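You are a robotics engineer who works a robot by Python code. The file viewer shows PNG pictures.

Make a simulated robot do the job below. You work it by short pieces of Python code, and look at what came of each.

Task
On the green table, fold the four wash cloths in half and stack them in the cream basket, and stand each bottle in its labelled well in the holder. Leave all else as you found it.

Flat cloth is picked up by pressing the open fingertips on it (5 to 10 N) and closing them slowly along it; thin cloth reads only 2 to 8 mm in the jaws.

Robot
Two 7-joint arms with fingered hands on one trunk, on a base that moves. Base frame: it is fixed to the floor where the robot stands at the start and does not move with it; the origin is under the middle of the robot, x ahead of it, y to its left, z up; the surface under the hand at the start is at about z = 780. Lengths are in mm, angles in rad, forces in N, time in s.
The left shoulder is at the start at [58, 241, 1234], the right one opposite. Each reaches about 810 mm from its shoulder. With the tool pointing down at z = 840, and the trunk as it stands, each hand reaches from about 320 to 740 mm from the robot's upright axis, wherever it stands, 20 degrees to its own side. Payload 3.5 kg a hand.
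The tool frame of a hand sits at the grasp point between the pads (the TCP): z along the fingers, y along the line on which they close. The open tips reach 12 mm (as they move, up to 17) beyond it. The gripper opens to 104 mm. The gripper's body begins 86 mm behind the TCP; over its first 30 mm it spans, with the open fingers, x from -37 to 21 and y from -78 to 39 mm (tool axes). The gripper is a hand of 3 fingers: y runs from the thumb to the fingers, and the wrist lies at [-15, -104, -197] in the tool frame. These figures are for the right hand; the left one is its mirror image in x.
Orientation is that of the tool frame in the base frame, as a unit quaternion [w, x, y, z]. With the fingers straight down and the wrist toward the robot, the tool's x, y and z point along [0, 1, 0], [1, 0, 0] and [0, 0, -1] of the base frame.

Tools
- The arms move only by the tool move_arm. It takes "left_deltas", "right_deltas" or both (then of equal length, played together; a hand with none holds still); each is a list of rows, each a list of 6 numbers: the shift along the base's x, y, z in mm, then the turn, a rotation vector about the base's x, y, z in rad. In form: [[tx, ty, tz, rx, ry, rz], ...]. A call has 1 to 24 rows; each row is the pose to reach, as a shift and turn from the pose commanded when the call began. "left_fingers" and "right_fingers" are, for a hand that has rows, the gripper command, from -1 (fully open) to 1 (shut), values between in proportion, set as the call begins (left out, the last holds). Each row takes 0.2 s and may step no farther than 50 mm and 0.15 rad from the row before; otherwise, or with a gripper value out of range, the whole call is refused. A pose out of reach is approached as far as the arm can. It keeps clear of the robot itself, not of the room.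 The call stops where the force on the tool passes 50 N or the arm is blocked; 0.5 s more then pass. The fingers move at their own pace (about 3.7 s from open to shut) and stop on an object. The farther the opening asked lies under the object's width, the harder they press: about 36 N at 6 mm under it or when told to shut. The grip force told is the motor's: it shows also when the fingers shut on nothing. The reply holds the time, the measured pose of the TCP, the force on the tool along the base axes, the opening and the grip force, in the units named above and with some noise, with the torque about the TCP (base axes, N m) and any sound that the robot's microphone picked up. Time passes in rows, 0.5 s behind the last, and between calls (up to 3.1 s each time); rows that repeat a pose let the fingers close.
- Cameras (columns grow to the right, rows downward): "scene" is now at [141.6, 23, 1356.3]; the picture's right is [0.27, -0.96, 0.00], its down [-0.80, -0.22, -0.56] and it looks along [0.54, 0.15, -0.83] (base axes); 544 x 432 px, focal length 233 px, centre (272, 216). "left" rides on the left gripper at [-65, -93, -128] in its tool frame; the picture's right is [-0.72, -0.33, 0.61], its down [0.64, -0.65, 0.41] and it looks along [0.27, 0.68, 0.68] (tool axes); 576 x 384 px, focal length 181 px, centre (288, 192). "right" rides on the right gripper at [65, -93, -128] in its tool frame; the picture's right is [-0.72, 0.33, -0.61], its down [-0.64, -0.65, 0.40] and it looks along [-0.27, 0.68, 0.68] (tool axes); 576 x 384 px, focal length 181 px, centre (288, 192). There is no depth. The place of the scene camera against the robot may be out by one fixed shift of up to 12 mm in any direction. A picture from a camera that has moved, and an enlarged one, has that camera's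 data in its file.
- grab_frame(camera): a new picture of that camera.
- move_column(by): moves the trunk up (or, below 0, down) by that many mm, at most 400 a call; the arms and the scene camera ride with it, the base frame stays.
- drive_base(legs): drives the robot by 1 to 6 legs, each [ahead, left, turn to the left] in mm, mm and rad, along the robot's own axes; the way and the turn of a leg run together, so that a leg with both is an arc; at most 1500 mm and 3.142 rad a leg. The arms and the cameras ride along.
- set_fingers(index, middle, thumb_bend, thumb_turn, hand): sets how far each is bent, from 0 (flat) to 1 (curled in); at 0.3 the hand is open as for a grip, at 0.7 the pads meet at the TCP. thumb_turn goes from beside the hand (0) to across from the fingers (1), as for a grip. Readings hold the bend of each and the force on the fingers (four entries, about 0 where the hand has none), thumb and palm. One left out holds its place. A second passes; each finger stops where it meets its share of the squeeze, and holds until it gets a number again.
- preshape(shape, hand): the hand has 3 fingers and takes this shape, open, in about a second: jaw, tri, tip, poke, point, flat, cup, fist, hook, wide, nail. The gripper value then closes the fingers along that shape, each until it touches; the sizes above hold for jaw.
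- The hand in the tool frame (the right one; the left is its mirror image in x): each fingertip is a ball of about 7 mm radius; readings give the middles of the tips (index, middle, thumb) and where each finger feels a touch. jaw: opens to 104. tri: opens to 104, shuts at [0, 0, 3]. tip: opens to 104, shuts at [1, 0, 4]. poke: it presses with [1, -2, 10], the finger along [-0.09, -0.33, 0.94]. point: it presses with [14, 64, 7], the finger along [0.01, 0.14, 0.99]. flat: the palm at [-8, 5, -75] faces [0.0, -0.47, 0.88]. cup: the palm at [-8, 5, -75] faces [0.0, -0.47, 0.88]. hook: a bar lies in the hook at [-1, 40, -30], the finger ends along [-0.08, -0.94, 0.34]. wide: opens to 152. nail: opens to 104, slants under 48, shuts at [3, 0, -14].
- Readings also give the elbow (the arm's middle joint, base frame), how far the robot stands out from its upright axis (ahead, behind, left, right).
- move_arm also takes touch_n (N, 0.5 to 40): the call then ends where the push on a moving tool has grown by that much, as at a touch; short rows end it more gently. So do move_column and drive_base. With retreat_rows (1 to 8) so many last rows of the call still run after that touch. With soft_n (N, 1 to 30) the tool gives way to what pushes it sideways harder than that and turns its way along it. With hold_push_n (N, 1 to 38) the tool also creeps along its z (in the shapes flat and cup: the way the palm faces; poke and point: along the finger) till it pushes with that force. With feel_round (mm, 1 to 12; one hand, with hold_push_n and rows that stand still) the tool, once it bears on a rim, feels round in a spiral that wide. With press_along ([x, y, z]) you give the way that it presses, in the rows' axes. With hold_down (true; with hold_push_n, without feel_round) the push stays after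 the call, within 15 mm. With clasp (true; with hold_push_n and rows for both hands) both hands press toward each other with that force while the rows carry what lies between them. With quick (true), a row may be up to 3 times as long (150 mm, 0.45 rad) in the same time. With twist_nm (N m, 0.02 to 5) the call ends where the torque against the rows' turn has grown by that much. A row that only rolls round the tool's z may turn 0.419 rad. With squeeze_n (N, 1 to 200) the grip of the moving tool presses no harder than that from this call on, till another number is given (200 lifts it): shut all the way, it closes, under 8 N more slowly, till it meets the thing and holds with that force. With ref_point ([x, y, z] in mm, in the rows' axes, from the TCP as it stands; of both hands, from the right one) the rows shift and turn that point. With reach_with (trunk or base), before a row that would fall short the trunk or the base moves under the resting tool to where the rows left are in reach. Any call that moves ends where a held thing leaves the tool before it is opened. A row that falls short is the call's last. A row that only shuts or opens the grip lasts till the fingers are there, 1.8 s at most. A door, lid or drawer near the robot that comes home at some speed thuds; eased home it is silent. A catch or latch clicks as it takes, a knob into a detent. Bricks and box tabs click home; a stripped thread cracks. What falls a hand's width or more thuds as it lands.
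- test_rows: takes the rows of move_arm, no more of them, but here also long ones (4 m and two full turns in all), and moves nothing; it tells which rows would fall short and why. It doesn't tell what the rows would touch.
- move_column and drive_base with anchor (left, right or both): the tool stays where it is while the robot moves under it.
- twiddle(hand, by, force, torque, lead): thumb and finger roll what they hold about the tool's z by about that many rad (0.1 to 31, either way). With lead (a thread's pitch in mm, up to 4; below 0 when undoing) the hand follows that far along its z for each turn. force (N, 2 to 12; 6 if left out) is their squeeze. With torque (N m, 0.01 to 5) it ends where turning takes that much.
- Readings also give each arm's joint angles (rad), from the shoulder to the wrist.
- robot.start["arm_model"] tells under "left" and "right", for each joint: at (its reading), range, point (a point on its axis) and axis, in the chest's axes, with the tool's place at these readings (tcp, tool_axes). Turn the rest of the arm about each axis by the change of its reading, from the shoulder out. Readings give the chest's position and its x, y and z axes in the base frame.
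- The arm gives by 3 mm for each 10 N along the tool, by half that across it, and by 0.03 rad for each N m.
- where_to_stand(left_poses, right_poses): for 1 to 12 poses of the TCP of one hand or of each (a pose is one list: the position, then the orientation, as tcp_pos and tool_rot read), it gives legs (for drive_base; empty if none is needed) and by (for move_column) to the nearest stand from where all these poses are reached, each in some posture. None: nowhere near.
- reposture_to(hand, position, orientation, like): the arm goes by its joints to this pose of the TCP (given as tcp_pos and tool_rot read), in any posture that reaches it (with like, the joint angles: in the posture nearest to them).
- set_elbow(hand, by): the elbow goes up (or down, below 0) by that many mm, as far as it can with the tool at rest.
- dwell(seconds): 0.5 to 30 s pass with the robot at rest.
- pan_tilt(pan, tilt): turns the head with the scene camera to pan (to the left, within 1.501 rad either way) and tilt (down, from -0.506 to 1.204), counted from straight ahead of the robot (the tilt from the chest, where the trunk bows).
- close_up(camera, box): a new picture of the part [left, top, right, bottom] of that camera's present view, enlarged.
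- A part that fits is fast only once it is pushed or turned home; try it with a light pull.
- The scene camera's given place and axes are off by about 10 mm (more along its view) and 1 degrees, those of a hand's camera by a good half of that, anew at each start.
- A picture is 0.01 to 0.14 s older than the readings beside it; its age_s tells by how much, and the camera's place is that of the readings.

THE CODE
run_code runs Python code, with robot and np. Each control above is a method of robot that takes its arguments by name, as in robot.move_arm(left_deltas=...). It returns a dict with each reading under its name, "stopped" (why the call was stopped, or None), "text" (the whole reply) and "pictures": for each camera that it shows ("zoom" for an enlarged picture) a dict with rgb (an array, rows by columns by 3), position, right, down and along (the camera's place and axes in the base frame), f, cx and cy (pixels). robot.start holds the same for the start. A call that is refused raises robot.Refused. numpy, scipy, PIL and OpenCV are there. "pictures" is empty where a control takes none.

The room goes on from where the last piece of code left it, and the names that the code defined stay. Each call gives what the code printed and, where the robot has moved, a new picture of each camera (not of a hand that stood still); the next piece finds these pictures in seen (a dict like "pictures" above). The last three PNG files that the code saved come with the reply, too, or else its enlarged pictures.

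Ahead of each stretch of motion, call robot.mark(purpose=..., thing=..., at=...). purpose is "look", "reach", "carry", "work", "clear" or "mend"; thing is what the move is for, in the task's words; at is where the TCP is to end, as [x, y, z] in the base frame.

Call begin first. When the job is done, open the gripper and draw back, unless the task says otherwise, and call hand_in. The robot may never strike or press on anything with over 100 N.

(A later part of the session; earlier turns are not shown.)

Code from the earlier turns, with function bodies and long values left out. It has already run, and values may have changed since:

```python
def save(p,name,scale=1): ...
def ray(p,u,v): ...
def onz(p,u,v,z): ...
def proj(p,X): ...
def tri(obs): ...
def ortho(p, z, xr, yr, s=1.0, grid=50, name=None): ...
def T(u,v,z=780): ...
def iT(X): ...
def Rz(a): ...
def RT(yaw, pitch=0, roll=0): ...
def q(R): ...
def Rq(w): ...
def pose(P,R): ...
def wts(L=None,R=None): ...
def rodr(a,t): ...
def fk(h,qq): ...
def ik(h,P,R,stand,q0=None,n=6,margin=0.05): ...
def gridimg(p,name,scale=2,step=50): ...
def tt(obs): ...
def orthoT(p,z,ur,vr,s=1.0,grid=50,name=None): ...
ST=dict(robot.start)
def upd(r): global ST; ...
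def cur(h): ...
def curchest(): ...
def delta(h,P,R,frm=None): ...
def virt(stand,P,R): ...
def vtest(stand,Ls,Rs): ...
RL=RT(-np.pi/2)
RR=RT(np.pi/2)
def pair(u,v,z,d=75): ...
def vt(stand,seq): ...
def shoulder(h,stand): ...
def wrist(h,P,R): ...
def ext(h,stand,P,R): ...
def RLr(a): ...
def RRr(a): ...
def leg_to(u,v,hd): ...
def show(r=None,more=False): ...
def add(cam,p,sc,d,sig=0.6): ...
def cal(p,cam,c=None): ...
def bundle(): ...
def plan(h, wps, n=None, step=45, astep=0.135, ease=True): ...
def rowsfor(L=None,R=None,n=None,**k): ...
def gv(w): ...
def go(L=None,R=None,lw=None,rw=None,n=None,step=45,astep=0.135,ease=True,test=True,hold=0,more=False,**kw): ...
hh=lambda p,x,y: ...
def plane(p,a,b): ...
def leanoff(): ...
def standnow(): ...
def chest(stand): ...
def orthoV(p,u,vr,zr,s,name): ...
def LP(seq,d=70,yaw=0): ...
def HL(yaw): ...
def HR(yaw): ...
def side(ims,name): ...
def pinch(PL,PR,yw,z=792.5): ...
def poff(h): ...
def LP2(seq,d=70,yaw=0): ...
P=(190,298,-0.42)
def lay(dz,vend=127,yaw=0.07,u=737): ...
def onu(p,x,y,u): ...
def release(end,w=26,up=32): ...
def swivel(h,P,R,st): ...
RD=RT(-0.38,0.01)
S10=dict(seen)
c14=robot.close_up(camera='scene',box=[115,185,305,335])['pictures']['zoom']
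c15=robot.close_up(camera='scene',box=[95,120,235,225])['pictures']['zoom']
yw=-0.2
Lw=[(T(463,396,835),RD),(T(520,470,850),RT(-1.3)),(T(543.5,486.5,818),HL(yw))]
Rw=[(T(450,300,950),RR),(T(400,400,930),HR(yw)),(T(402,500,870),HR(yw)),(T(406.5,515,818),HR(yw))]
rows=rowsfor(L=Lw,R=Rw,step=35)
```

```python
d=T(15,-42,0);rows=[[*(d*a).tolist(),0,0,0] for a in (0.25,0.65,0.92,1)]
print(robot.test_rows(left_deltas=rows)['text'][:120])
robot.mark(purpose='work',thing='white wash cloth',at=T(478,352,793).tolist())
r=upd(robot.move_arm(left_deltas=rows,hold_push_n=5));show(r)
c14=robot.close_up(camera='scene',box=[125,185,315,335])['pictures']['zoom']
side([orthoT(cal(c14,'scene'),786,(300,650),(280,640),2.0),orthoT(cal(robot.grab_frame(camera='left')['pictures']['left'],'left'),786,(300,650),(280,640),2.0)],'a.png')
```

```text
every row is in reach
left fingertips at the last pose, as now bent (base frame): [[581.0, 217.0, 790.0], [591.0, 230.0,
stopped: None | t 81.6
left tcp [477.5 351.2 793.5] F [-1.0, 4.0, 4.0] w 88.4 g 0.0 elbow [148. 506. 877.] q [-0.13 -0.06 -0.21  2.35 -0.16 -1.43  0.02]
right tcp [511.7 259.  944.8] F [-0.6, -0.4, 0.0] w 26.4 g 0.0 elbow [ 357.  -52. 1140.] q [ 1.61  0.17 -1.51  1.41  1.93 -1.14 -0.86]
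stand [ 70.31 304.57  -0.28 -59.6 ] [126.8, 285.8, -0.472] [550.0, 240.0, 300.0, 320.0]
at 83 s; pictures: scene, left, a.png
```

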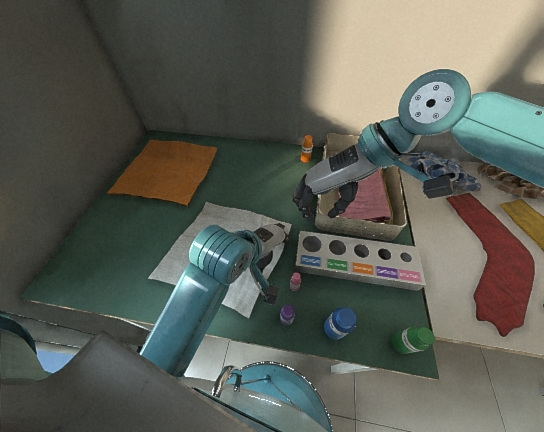

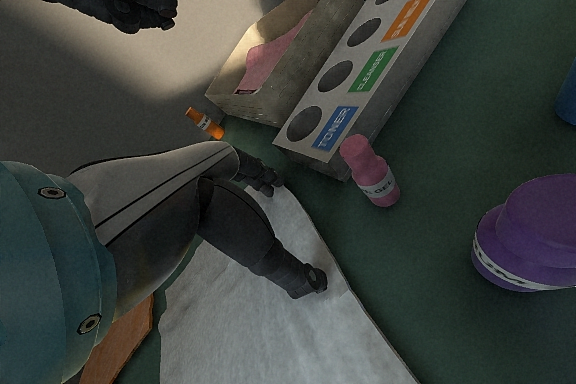

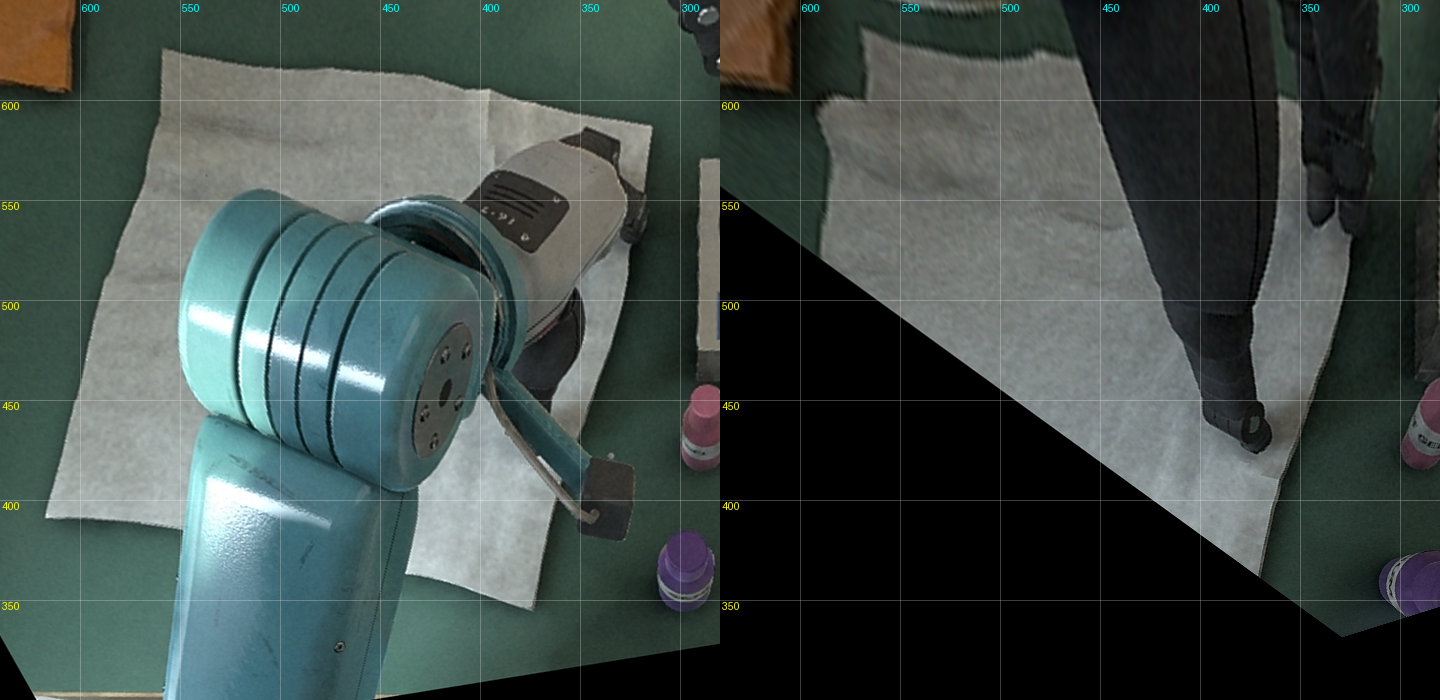

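```python
yw=-0.243
robot.mark(purpose='reach',thing='white wash cloth',at=T(555,448.5,794).tolist())
Lw=[(T(482,353,815),RD),(T(545,390,835),RT(-0.9)),(T(565,440,830),RT(-1.55)),(T(555,448.5,815),HL(yw))]
Rw=[(T(490,270,950),RR),(T(415,340,935),HR(yw)),(T(412,460,880),HR(yw)),(T(419,482,815),HR(yw))]
r=go(L=Lw,R=Rw,lw=56,rw=56,step=35,more=True)
```

```text
15 rows
stopped: None | t 87.2
left tcp [554.9 446.8 813.2] F [0.1, -0.1, -0.3] w 55.2 g 0.1 elbow [347. 652. 942.] q [ 0.43  0.61 -0.12  1.72  1.31 -1.7  -1.2 ]
   tips [[-6.0, 34.1, 4.3], [11.1, 35.1, 4.2], [0.0, -36.0, 3.3]] ff [0.1, 0.0, 0.0, 0.0, 0.1, 0.0] tq [-0.01, 0.03, 0.0] z [-0.01 -0.01 -1.  ] y [-0.25 -0.97  0.01]
right tcp [418.8 481.3 815.3] F [-0.8, -0.6, 0.4] w 54.5 g 0.0 elbow [ 331.  103. 1019.] q [ 1.14 -0.31 -1.6   1.35  0.96 -0.93  0.06]
   tips [[4.7, 34.4, 3.4], [-10.9, 34.9, 4.3], [0.2, -35.7, 3.7]] ff [0.0, 0.0, 0.0, 0.1, 0.0, 0.0] tq [0.05, -0.13, -0.06] z [ 0.    0.02 -1.  ] y [0.23 0.97 0.02]
stand [ 70.43 304.35  -0.28 -59.8 ] [126.8, 285.8, -0.472] [490.0, 240.0, 480.0, 310.0]
at 87 s; pictures: scene, right, left
```

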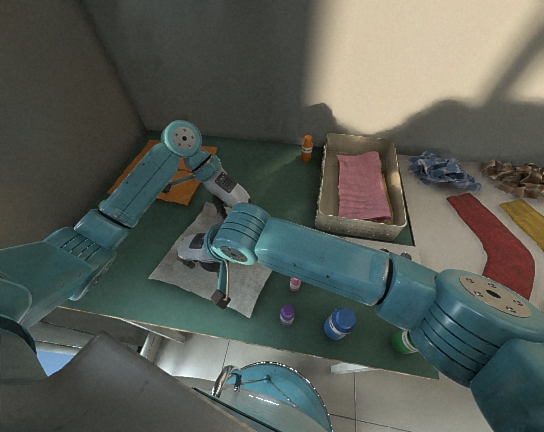

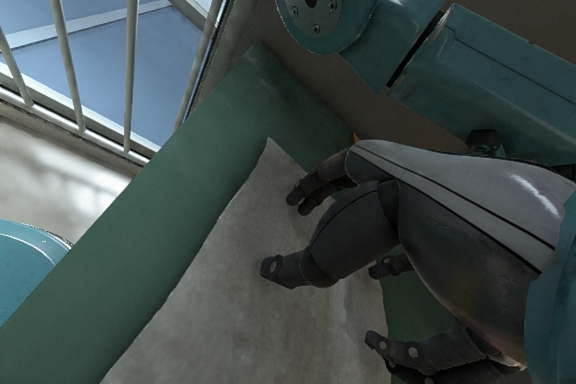

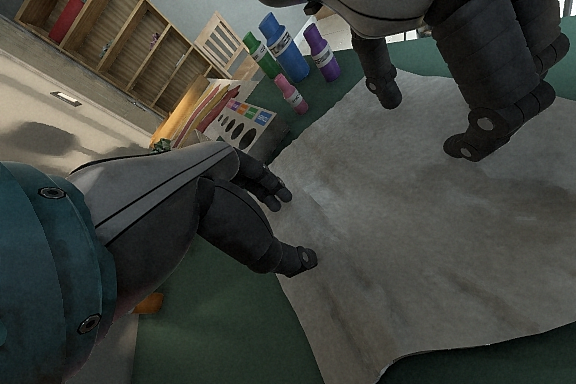

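```python
c16=robot.close_up(camera='scene',box=[295,120,435,245])['pictures']['zoom']
side([orthoT(cal(c16,'scene'),850,(540,930),(10,290),2.0),orthoT(cal(c16,'scene'),804,(540,930),(10,290),2.0)],'a.png');gridimg(c16,'b.png')
robot.mark(purpose='work',thing='white wash cloth',at=T(560,450,935).tolist())
ok=pinch((555,448.5),(419,482),yw,z=792)
```

```text
stopped: None | t 88.2
left tcp [554.8 448.9 794.4] F [-0.2, 0.5, 6.5] w 55.1 g 0.0 elbow [341. 653. 938.] q [ 0.4   0.61 -0.12  1.68  1.29 -1.66 -1.25]
   tips [[-6.0, 34.1, 4.3], [11.1, 35.1, 4.2], [0.0, -36.0, 3.3]] ff [0.0, 0.1, 0.0, 0.0, 0.0, 0.1] tq [0.11, -0.05, -0.03] z [-0.   -0.02 -1.  ] y [-0.24 -0.97  0.02]
right tcp [418.9 482.7 794.6] F [0.1, -1.1, 6.7] w 54.8 g 0.0 elbow [ 326.  107. 1011.] q [ 1.1  -0.32 -1.63  1.3   0.94 -0.89  0.04]
   tips [[4.7, 34.4, 3.4], [-10.9, 34.9, 4.3], [0.2, -35.7, 3.7]] ff [0.0, 0.1, 0.1, 0.0, 0.0, 0.0] tq [-0.15, 0.0, -0.07] z [ 0.01  0.02 -1.  ] y [0.24 0.97 0.02]
stand [ 69.83 304.01  -0.28 -59.5 ] [126.8, 285.8, -0.472] [480.0, 240.0, 480.0, 310.0]
stopped: None | t 92.3
left tcp [554.3 447.2 793.4] F [-1.9, -0.6, 7.2] w 0.0 g 36.2 elbow [340. 652. 937.] q [ 0.4   0.6  -0.12  1.68  1.29 -1.66 -1.25]
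   tips [[-5.6, -3.3, 1.8], [11.0, -1.9, 3.1], [-1.3, -17.1, 1.3]] ff [0.0, 0.0, 0.0, 0.1, 0.0, 0.0] tq [0.03, 0.01, 0.02] z [-0.   -0.02 -1.  ] y [-0.24 -0.97  0.02]
right tcp [419.1 480.9 793. ] F [-1.2, -4.2, 7.3] w 0.0 g 35.9 elbow [ 325.  107. 1010.] q [ 1.1  -0.32 -1.63  1.29  0.94 -0.89  0.04]
   tips [[6.2, -4.1, 1.9], [-10.6, -6.0, 1.1], [0.0, -18.6, 1.6]] ff [0.1, 0.1, 0.1, 0.0, 0.1, 0.1] tq [-0.13, 0.01, 0.02] z [ 0.    0.02 -1.  ] y [0.24 0.97 0.02]
stand [ 69.83 303.55  -0.28 -59.7 ] [126.8, 285.8, -0.472] [480.0, 240.0, 480.0, 310.0]
at 92 s; pictures: scene, right, left, a.png, b.png
```

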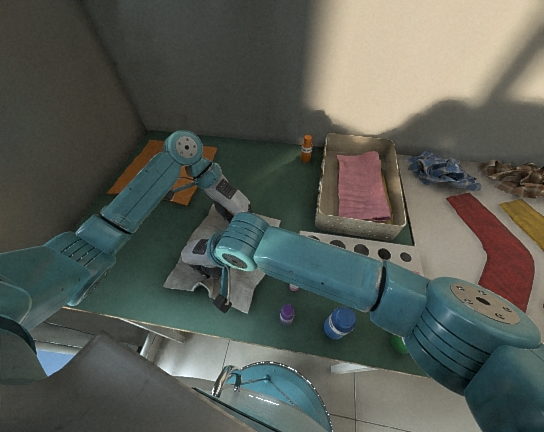

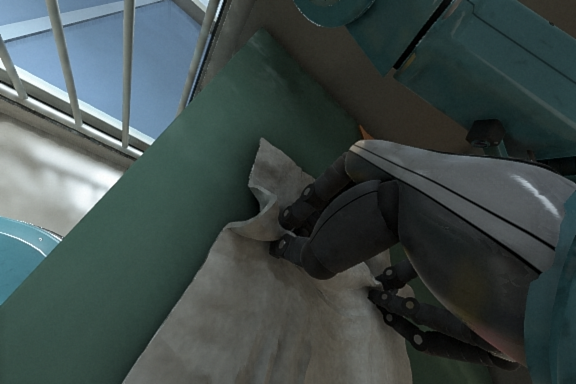

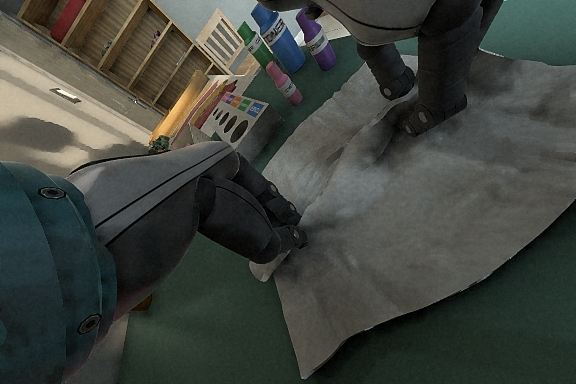

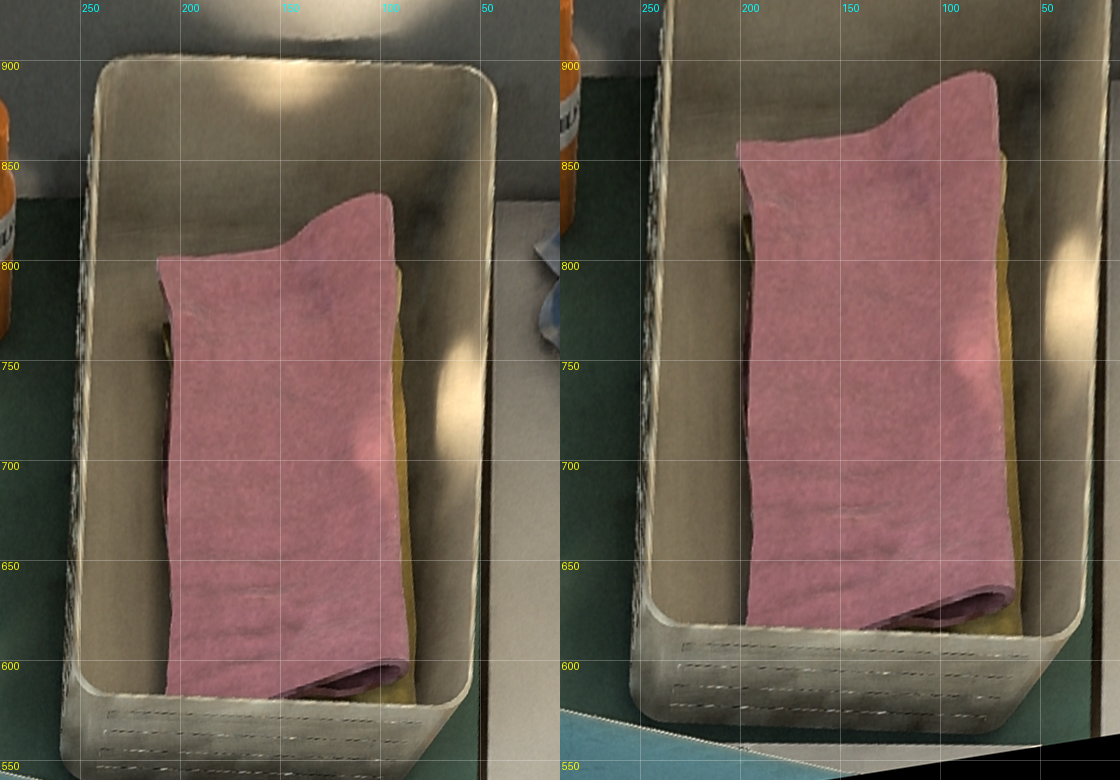

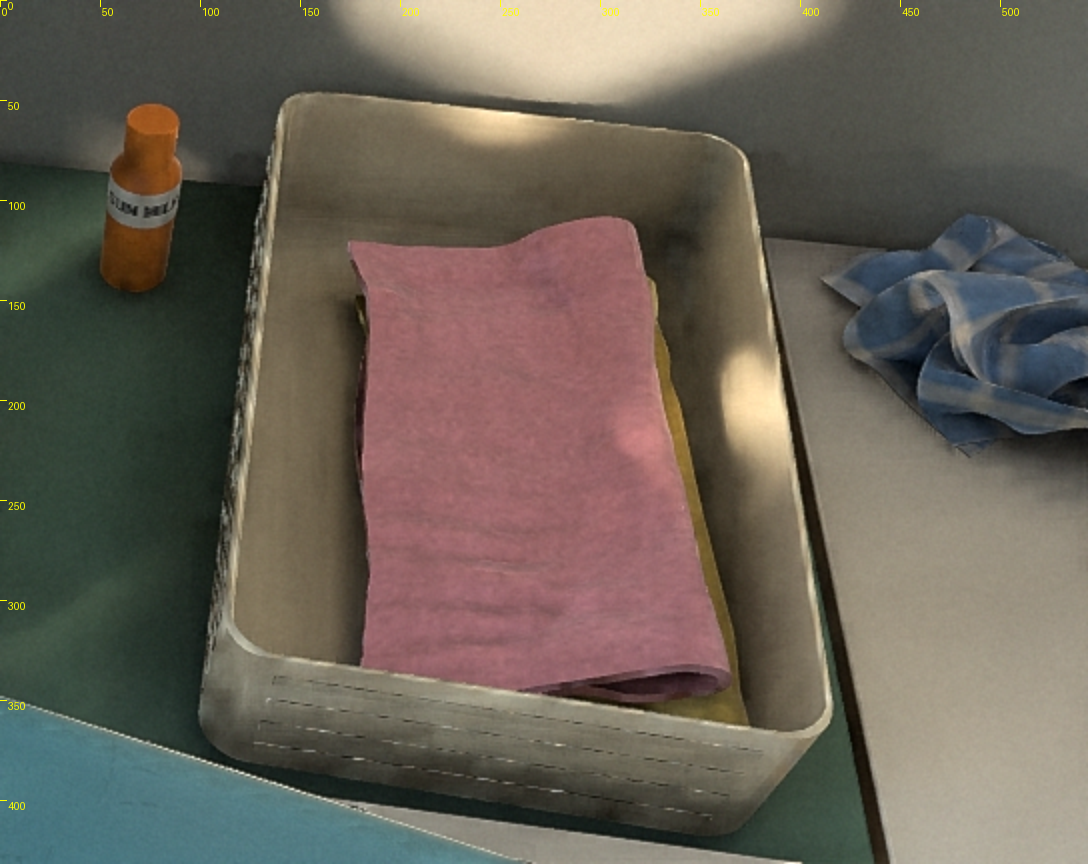

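```python
a=LP2([(487,464,850)],d=70,yaw=-0.243);b=LP2([(505,440,945)],d=69.5,yaw=0.0)
r=go(L=a['L']+b['L'],R=a['R']+b['R'],step=20,more=True)
S11=dict(seen)
c17=robot.close_up(camera='scene',box=[140,190,300,330])['pictures']['zoom'];gridimg(c17,'a.png');gridimg(S11['right'],'b.png');gridimg(S11['left'],'c.png')
```

```text
9 rows
stopped: None | t 94.6
left tcp [575.4 431.7 942.9] F [-0.2, -0.3, -0.4] w 0.0 g 36.0 elbow [393. 672. 990.] q [ 0.66  0.75 -0.14  1.89  1.45 -1.71 -0.7 ]
   tips [[-5.6, -3.3, 1.8], [11.0, -1.9, 3.1], [0.2, -16.9, 2.1]] ff [0.0, 0.0, 0.0, 0.0, 0.1, 0.1] tq [-0.02, 0.01, -0.01] z [-0.01 -0.03 -1.  ] y [-0.   -1.    0.03]
right tcp [436.1 452.7 943.1] F [-0.1, 0.0, -0.7] w 0.0 g 35.9 elbow [ 374.   75. 1121.] q [ 1.53 -0.25 -1.51  1.44  1.5  -0.99 -0.21]
   tips [[6.2, -4.1, 1.9], [-10.6, -6.0, 1.1], [0.6, -18.5, 2.6]] ff [0.0, 0.0, 0.0, 0.1, 0.0, 0.0] tq [0.04, -0.05, -0.04] z [ 0.01  0.03 -1.  ] y [0.   1.   0.03]
stand [ 70.56 304.45  -0.28 -60.2 ] [126.8, 285.8, -0.472] [500.0, 240.0, 520.0, 300.0]
at 95 s; pictures: scene, right, left, a.png, b.png, c.png
```

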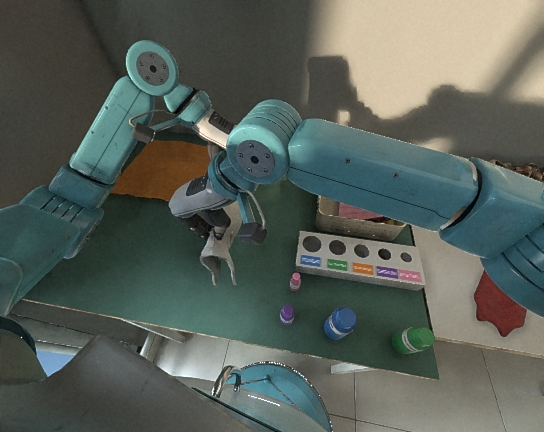

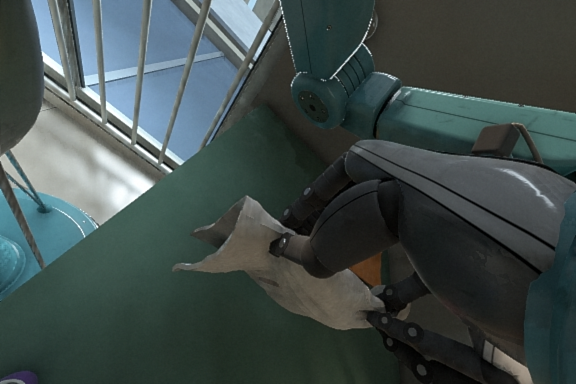

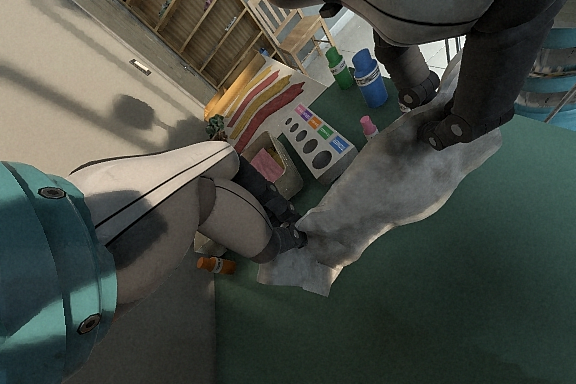

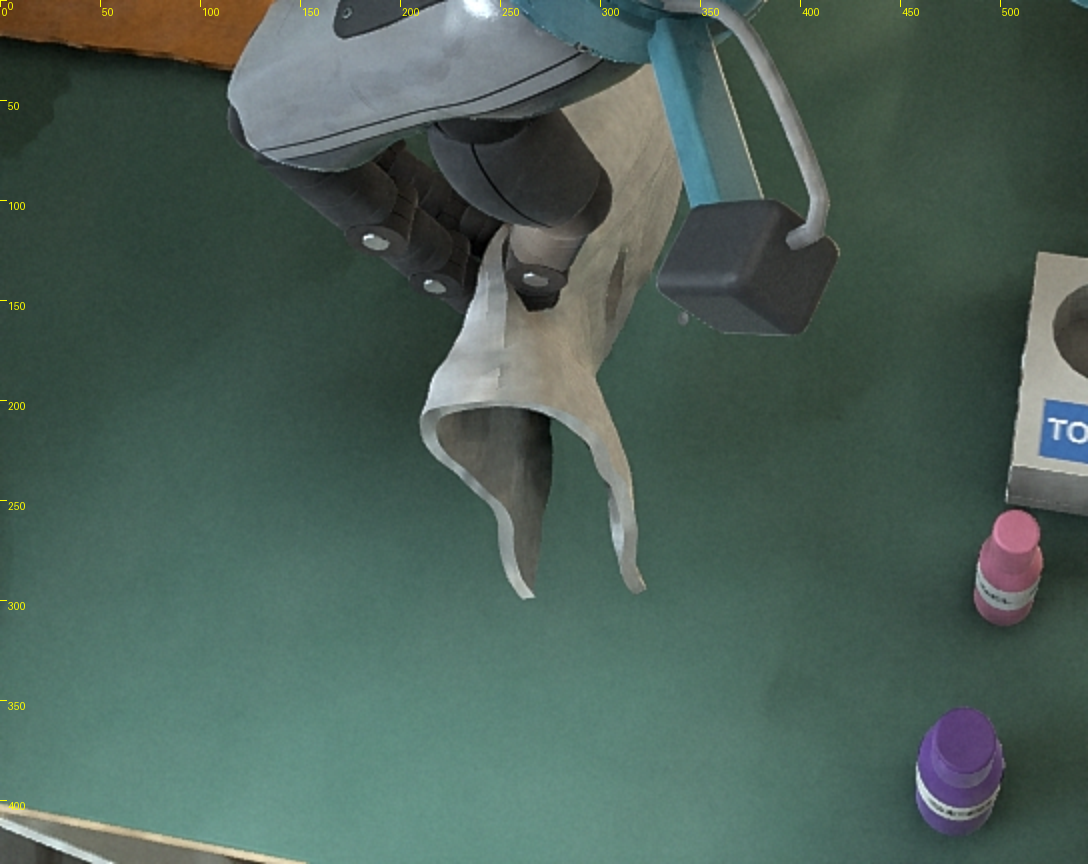

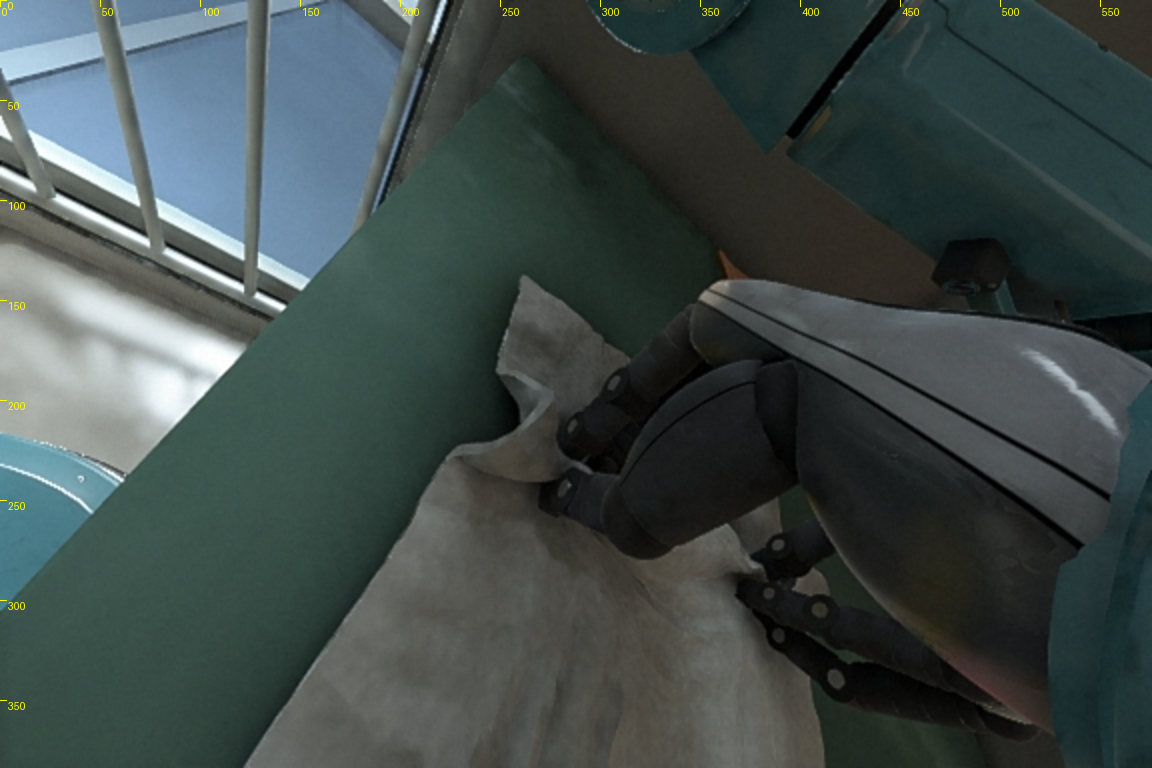

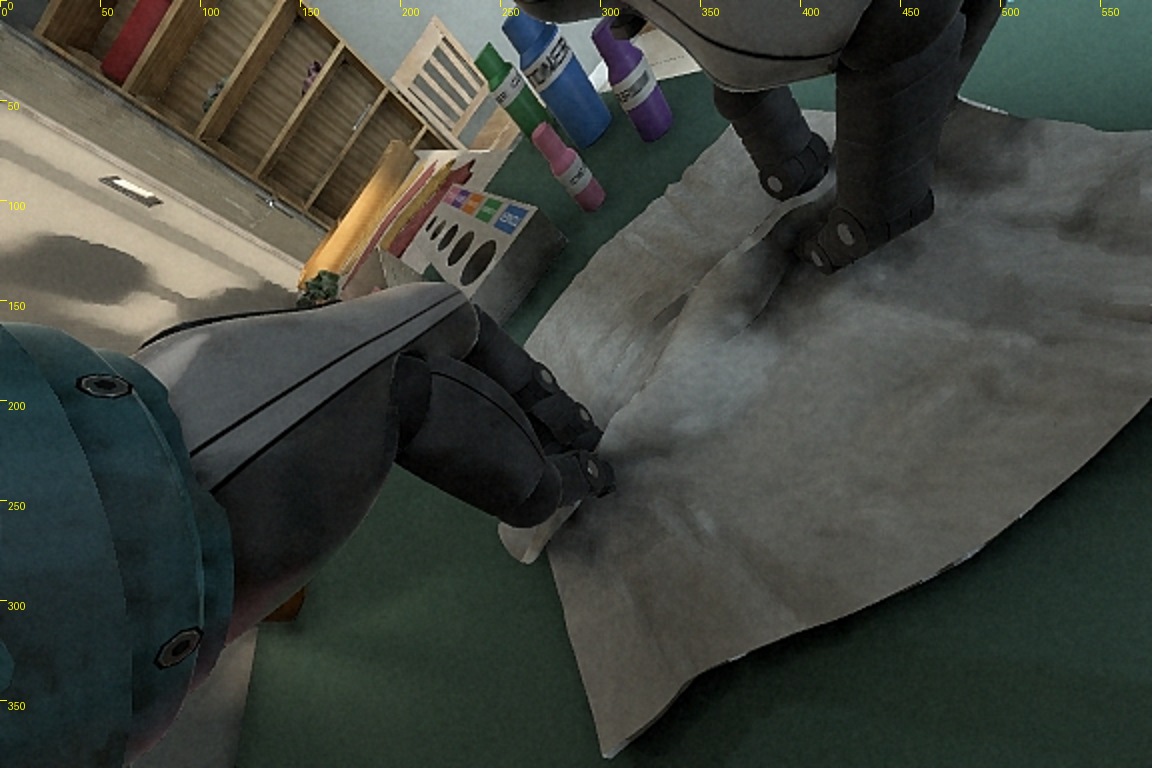

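```python
S11=dict(seen)
print(tt([hh(cal(c17,'scene'),640,592),(cal(S11['right'],'right'),173,269)]),tt([hh(cal(c17,'scene'),528,598),(cal(S11['right'],'right'),191,235)]))
robot.mark(purpose='carry',thing='white wash cloth',at=T(800,104,836).tolist())
r=upd(robot.drive_base(legs=[leg_to(*P)]));show(r)
u=731
if r['stopped'] is None:
    r=go(**LP2([(665,370,985),(712,295,1003),(u,238,985),(u,228,925),(u,211,899),(u,175,887),(u,138,862),(u,112,836)],d=69.5,yaw=0.03),step=23,more=True)
c18=robot.close_up(camera='scene',box=[260,140,410,280])['pictures']['zoom'];gridimg(c18,'a.png')
b=robot.close_up(camera='scene',box=[290,225,370,275])['pictures']['zoom'];gridimg(b,'b.png')
```

```text
(array([386., 403., 849.]), [0.4, 0.4]) (array([379., 438., 848.]), [0.0, 0.0])
stopped: None | t 97.6
left tcp [709.3 350.3 943. ] F [0.1, -0.4, -0.6] w 0.0 g 36.2 elbow [563. 615. 990.] q [ 0.66  0.75 -0.14  1.9   1.44 -1.7  -0.69]
right tcp [573.9 391.8 942.6] F [-0.5, -0.7, 0.1] w 0.0 g 35.9 elbow [ 458.   26. 1120.] q [ 1.53 -0.26 -1.51  1.44  1.49 -0.99 -0.21]
stand [191.48 296.89  -0.42 -60.2 ] [239.1, 258.2, -0.614] [500.0, 240.0, 520.0, 300.0]
24 rows
stopped: None | t 104.1
left tcp [800.2 104.  836.2] F [-0.1, 0.4, -0.1] w 0.0 g 35.9 elbow [ 606.  403. 1018.] q [ 1.11  0.14 -0.62  0.91  1.03 -1.21 -0.79]
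   tips [[-5.6, -3.3, 1.8], [11.0, -1.9, 3.1], [0.2, -16.9, 2.1]] ff [0.0, 0.0, 0.0, 0.1, 0.0, 0.0] tq [-0.06, 0.0, 0.02] z [ 0.   -0.02 -1.  ] y [ 0.03 -1.    0.02]
right tcp [662.1 121.  836.3] F [-0.4, 0.2, -0.2] w 0.0 g 36.2 elbow [ 421.  -79. 1083.] q [ 1.42  0.12 -1.52  0.98  1.96 -1.19 -1.34]
   tips [[6.2, -4.1, 1.9], [-10.6, -6.0, 1.1], [0.6, -18.5, 2.6]] ff [0.0, 0.0, 0.0, 0.0, 0.0, 0.0] tq [0.01, -0.09, -0.04] z [-0.    0.02 -1.  ] y [-0.03  1.    0.02]
stand [192.08 296.89  -0.42 -60.3 ] [239.5, 258.1, -0.614] [670.0, 240.0, 340.0, 320.0]
at 104 s; pictures: scene, right, left, a.png, b.png
```

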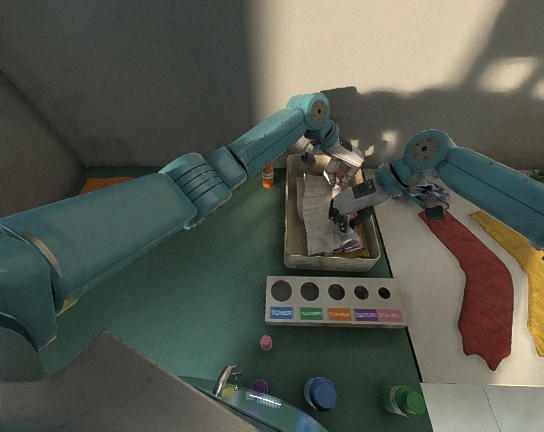

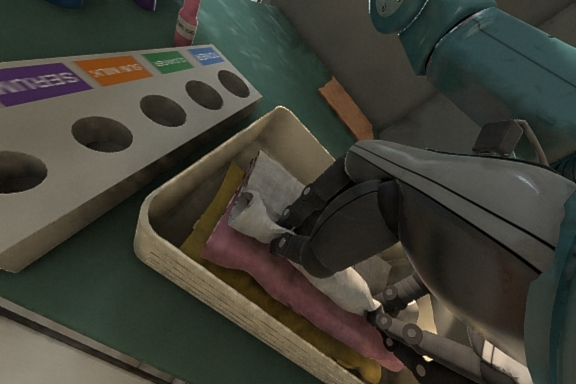

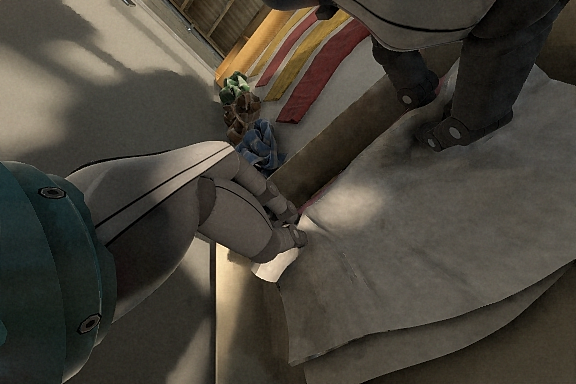

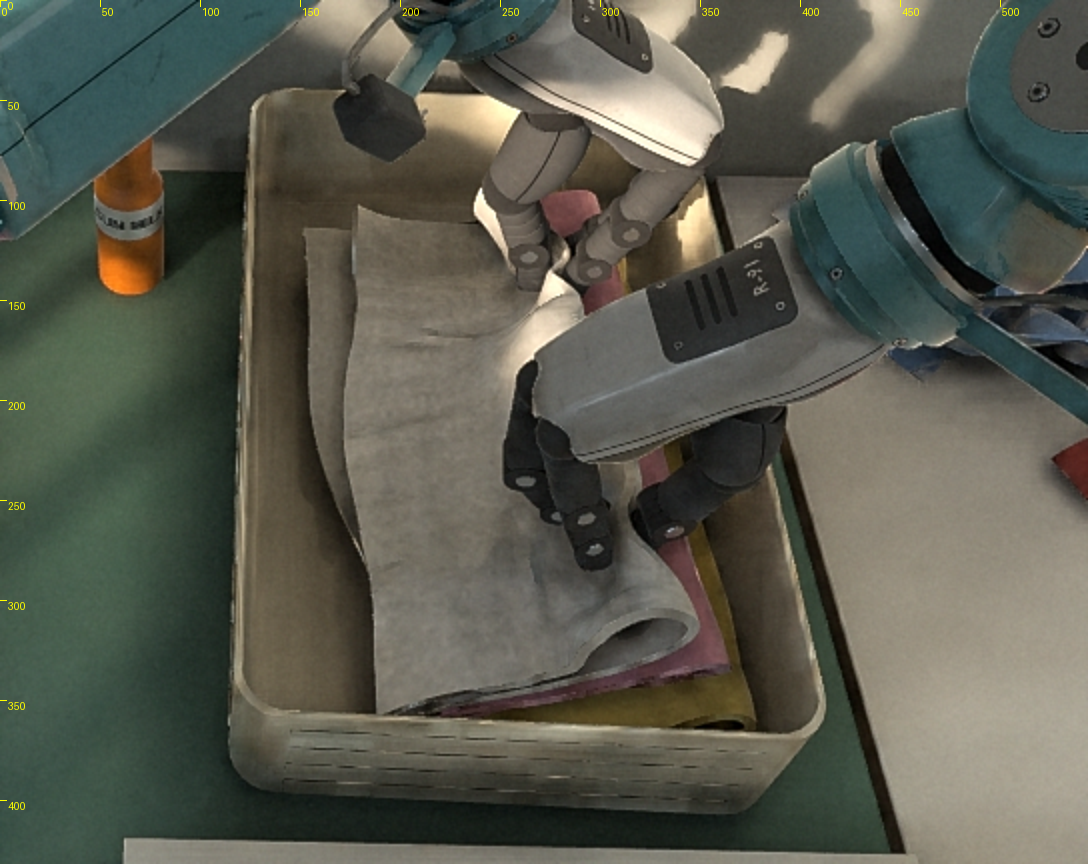

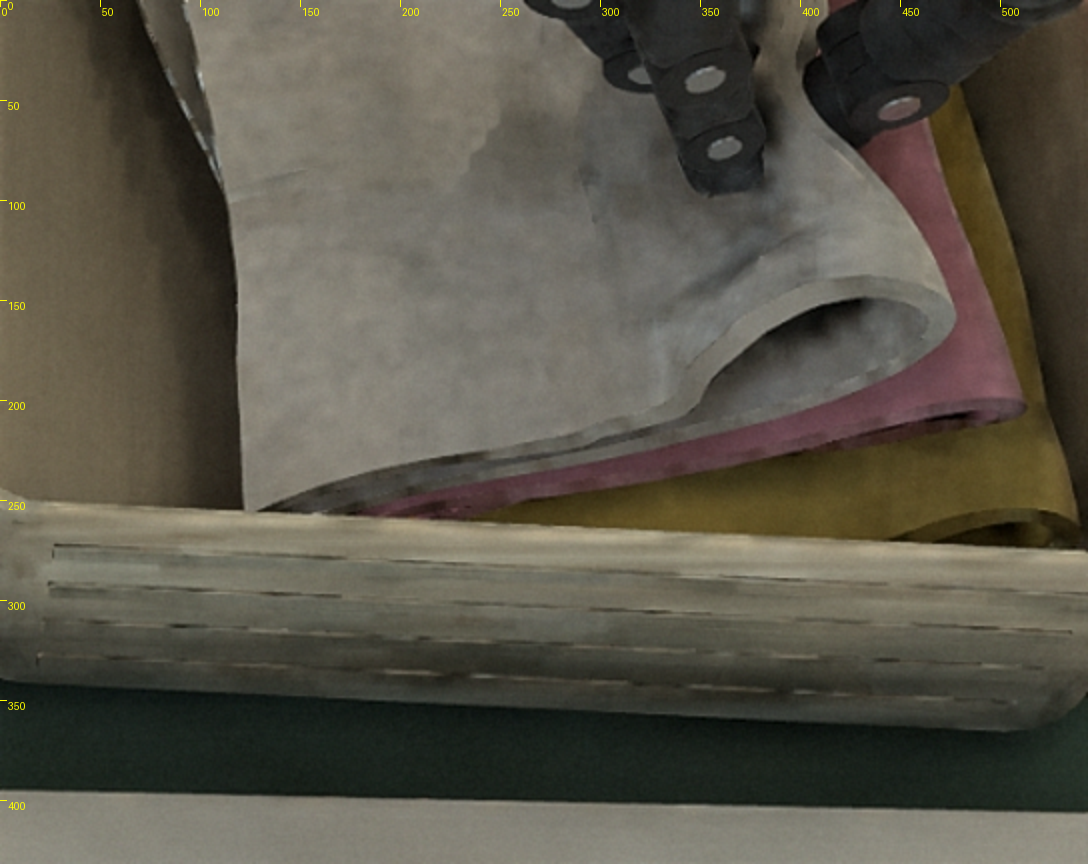

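```python
st=standnow()
for uu,vv in [(690,410),(690,395),(680,400),(700,420),(670,420)]:
    print(uu,vv,ext('right',st,T(uu-70,vv,793),RR),vt(st,[(uu,330,930,70),(uu,vv,830,70),(uu,vv,792,70),(uu,vv-20,1000,70)])['text'][:130].replace('\n',' '))
print(swivel('left',T(722,658,794),HL(-0.12),st))
```

```text
690 410 570 right hand would fall short: row 2, 3, 4 (row 2: joint 2 at its end (1 is at the shoulder); short by 31.0 mm and 0.0 rad; the last
690 395 563 right hand would fall short: row 2, 3, 4 (row 2: joint 2 at its end (1 is at the shoulder); short by 13.0 mm and 0.0 rad; the last
680 400 557 right hand would fall short: row 2, 3 (row 2: joint 2 at its end (1 is at the shoulder); short by 7.0 mm and 0.0 rad; the last pos
700 420 583 right hand would fall short: row 2, 3, 4 (row 2: joint 2 at its end (1 is at the shoulder); short by 55.0 mm and 0.0 rad; no clear
670 420 558 right hand would fall short: row 2, 3, 4 (row 2: joint 2 at its end (1 is at the shoulder); short by 21.0 mm and 0.0 rad; the last
[([482.0, 685.0, 980.0], np.float64(-1.87)), ([475.0, 720.0, 1020.0], np.float64(-1.64)), ([480.0, 739.0, 1060.0], np.float64(-1.46)), ([494.0, 747.0, 1100.0], np.float64(-1.3)), ([515.0, 743.0, 1140.0], np.float64(-1.16))]
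at 104 s; pictures: scene
```

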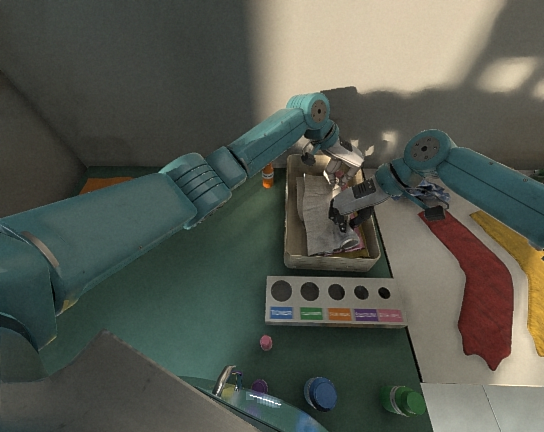

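```python
robot.mark(purpose='clear',thing='white wash cloth',at=T(775,300,935).tolist())
r=release(dict(L=[(T(795,165,915),RL),(T(765,330,930),RL)],R=[(T(650,130,915),RR),(T(590,130,945),RR)]),w=20)
c19=robot.close_up(camera='scene',box=[260,140,410,280])['pictures']['zoom'];gridimg(c19,'a.png')
```

```text
stopped: None | t 107.6
left tcp [765.1 330.8 929.4] F [0.0, -0.3, -0.5] w 22.4 g 0.1 elbow [ 586.  596. 1006.] q [ 0.81  0.73 -0.31  1.7   1.35 -1.59 -0.67]
   tips [[-6.4, 16.6, 4.1], [10.6, 17.0, 4.0], [0.5, -17.8, 3.5]] ff [0.1, 0.0, 0.0, 0.0, 0.1, 0.0] tq [-0.01, 0.05, -0.02] z [-0.  0. -1.] y [-0. -1. -0.]
right tcp [590.2 130.2 944.7] F [0.3, -0.5, -0.2] w 20.6 g 0.2 elbow [ 388. -152. 1137.] q [ 1.59  0.39 -1.49  1.6   1.93 -1.15 -0.88]
   tips [[6.1, 16.9, 3.4], [-10.5, 16.5, 4.6], [0.1, -17.9, 3.4]] ff [0.0, 0.1, 0.0, 0.1, 0.1, 0.0] tq [0.09, 0.02, -0.01] z [ 0.  0. -1.] y [0. 1. 0.]
stand [192.23 296.8   -0.42 -60.1 ] [239.5, 258.1, -0.614] [550.0, 240.0, 510.0, 390.0]
at 108 s; pictures: scene, right, left, a.png
```

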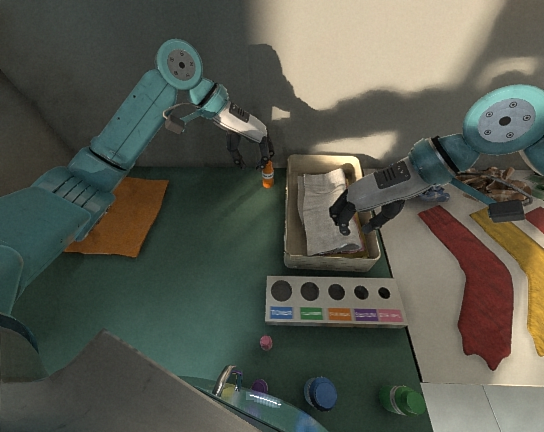

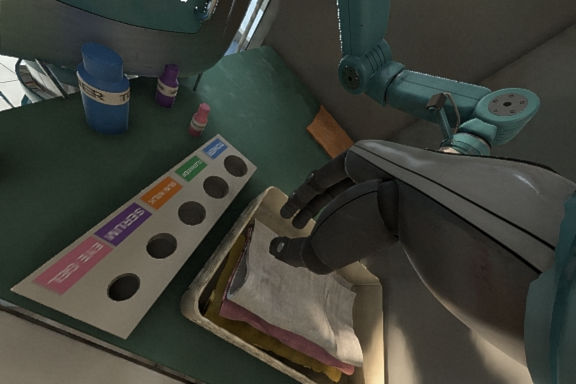

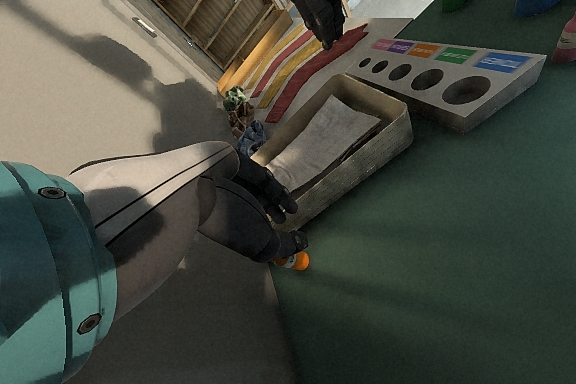

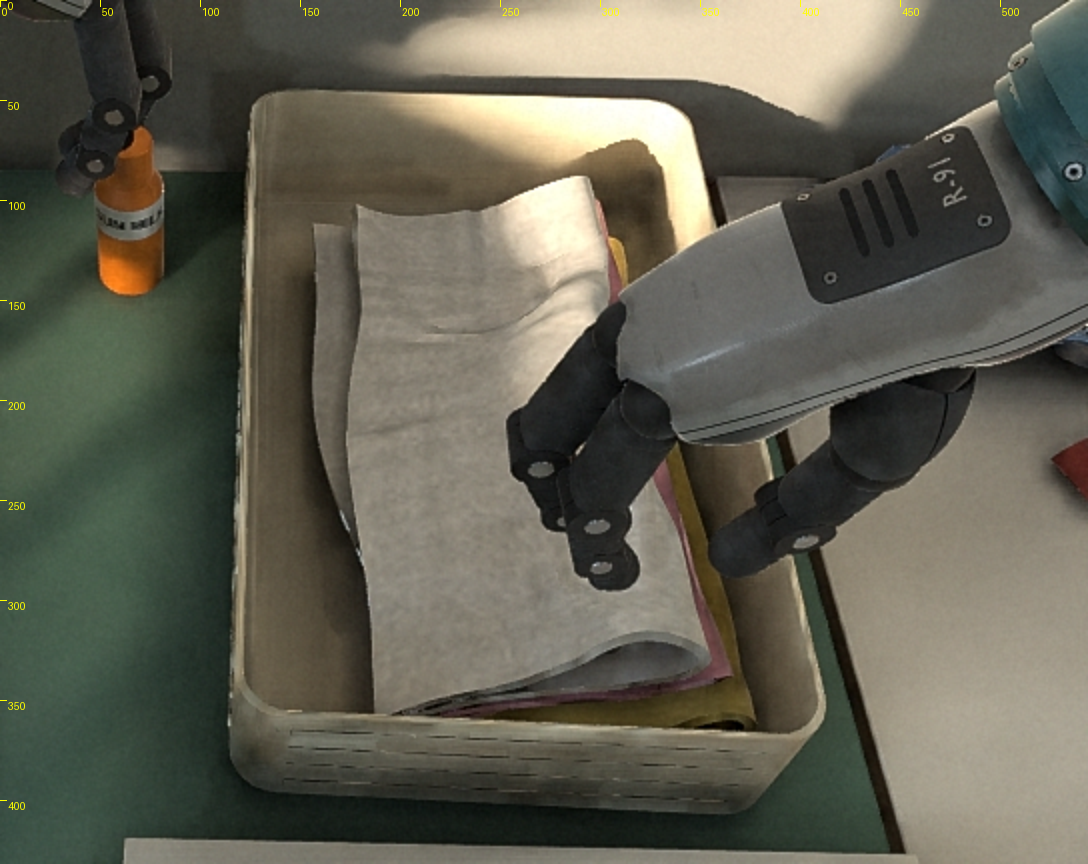

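```python
RDo=RT(-np.pi/2,0.005)
robot.mark(purpose='reach',thing='orange wash cloth',at=T(733,657,794).tolist())
print(robot.test_rows(left_deltas=[delta('left',T(733,657,830),RDo),delta('left',T(733,657,792),RDo),delta('left',T(728,385,792),RDo)])['text'][:100])
r=go(L=[(T(748,500,900),RDo),(T(735,640,845),RDo),(T(733,657,812),RDo)],lw=56,step=40)
if r and r['stopped'] is None and iT(ST['left_elbow'])[1]<765:
    robot.mark(purpose='work',thing='orange wash cloth',at=T(728,385,794).tolist())
    r=go(L=[(T(733,657,792),RDo)],step=10,more=True)
    if ST['left_ft_force'][2]>2.5:
        d=T(-4,-270,0);n=13
        t=np.arange(1,n+1)/n;t=t-0.6*np.sin(2*np.pi*t)/(2*np.pi)
        r=upd(robot.move_arm(left_deltas=[[*(d*a).tolist(),0,0,0] for a in t],hold_push_n=5));show(r,True)
c20=robot.close_up(camera='scene',box=[125,150,295,285])['pictures']['zoom']
side([orthoT(cal(c20,'scene'),786,(570,900),(290,630),2.0),orthoT(cal(robot.grab_frame(camera='left')['pictures']['left'],'left'),786,(570,900),(290,630),2.0)],'a.png')
```

```text
every row is in reach
left fingertips at the last pose, as now bent (base frame): [[778.0, 225.0, 78
11 rows
stopped: None | t 110.3
left tcp [733.  656.4 811.8] F [-0.2, 0.0, -0.3] w 55.0 g 0.1 elbow [ 473.  723. 1024.] q [ 0.02  1.03  0.37  1.23  1.66 -1.61 -1.61]
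right tcp [590.3 130.2 944.6] F [-0.1, -0.1, -0.3] w 20.6 g 0.0 elbow [ 388. -152. 1136.] q [ 1.59  0.39 -1.49  1.6   1.93 -1.16 -0.88]
stand [192.05 296.84  -0.42 -60.1 ] [239.5, 258.1, -0.614] [540.0, 240.0, 710.0, 390.0]
2 rows
stopped: None | t 111.2
left tcp [733.3 657.5 794.3] F [-1.2, 0.5, 5.2] w 55.1 g 0.2 elbow [ 474.  719. 1018.] q [ 0.04  1.01  0.34  1.19  1.63 -1.58 -1.66]
   tips [[-7.5, 34.9, 3.8], [10.9, 34.6, 3.9], [-0.8, -36.4, 2.7]] ff [0.1, 0.1, 0.0, 0.1, 0.0, 0.0] tq [0.03, 0.03, -0.06] z [ 0.   -0.01 -1.  ] y [-0.   -1.    0.01]
right tcp [589.9 130.2 944.7] F [-0.5, -0.1, -0.4] w 20.6 g 0.0 elbow [ 387. -151. 1136.] q [ 1.59  0.39 -1.49  1.6   1.93 -1.16 -0.88]
   tips [[6.1, 16.9, 3.4], [-10.5, 16.5, 4.6], [0.1, -17.9, 3.4]] ff [0.0, 0.0, 0.0, 0.0, 0.0, 0.1] tq [0.04, -0.08, -0.07] z [ 0.  0. -1.] y [0. 1. 0.]
stand [191.68 296.69  -0.42 -60.  ] [239.5, 258.1, -0.614] [540.0, 240.0, 710.0, 390.0]
stopped: None | t 114.3
left tcp [729.9 387.7 794.5] F [1.0, 4.8, 4.9] w 20.9 g 0.3 elbow [506. 635. 954.] q [ 0.35  0.72 -0.13  1.7   1.27 -1.39 -0.95]
   tips [[-5.8, 12.8, 3.2], [10.7, 12.7, 2.4], [-0.3, -23.5, 3.4]] ff [0.0, 0.0, 0.1, 0.0, 0.0, 0.0] tq [0.04, 0.02, -0.02] z [ 0.01  0.   -1.  ] y [-0. -1. -0.]
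right tcp [589.8 130.3 944.8] F [-0.6, -0.5, -0.1] w 20.6 g 0.0 elbow [ 388. -152. 1136.] q [ 1.59  0.39 -1.49  1.6   1.93 -1.16 -0.88]
   tips [[6.1, 16.9, 3.4], [-10.5, 16.5, 4.6], [0.1, -17.9, 3.4]] ff [0.1, 0.0, 0.0, 0.1, 0.0, 0.0] tq [0.06, -0.1, -0.08] z [ 0.  0. -1.] y [0. 1. 0.]
stand [191.99 297.08  -0.42 -60.1 ] [239.5, 258.0, -0.614] [540.0, 240.0, 510.0, 390.0]
at 114 s; pictures: scene, left, a.png
```

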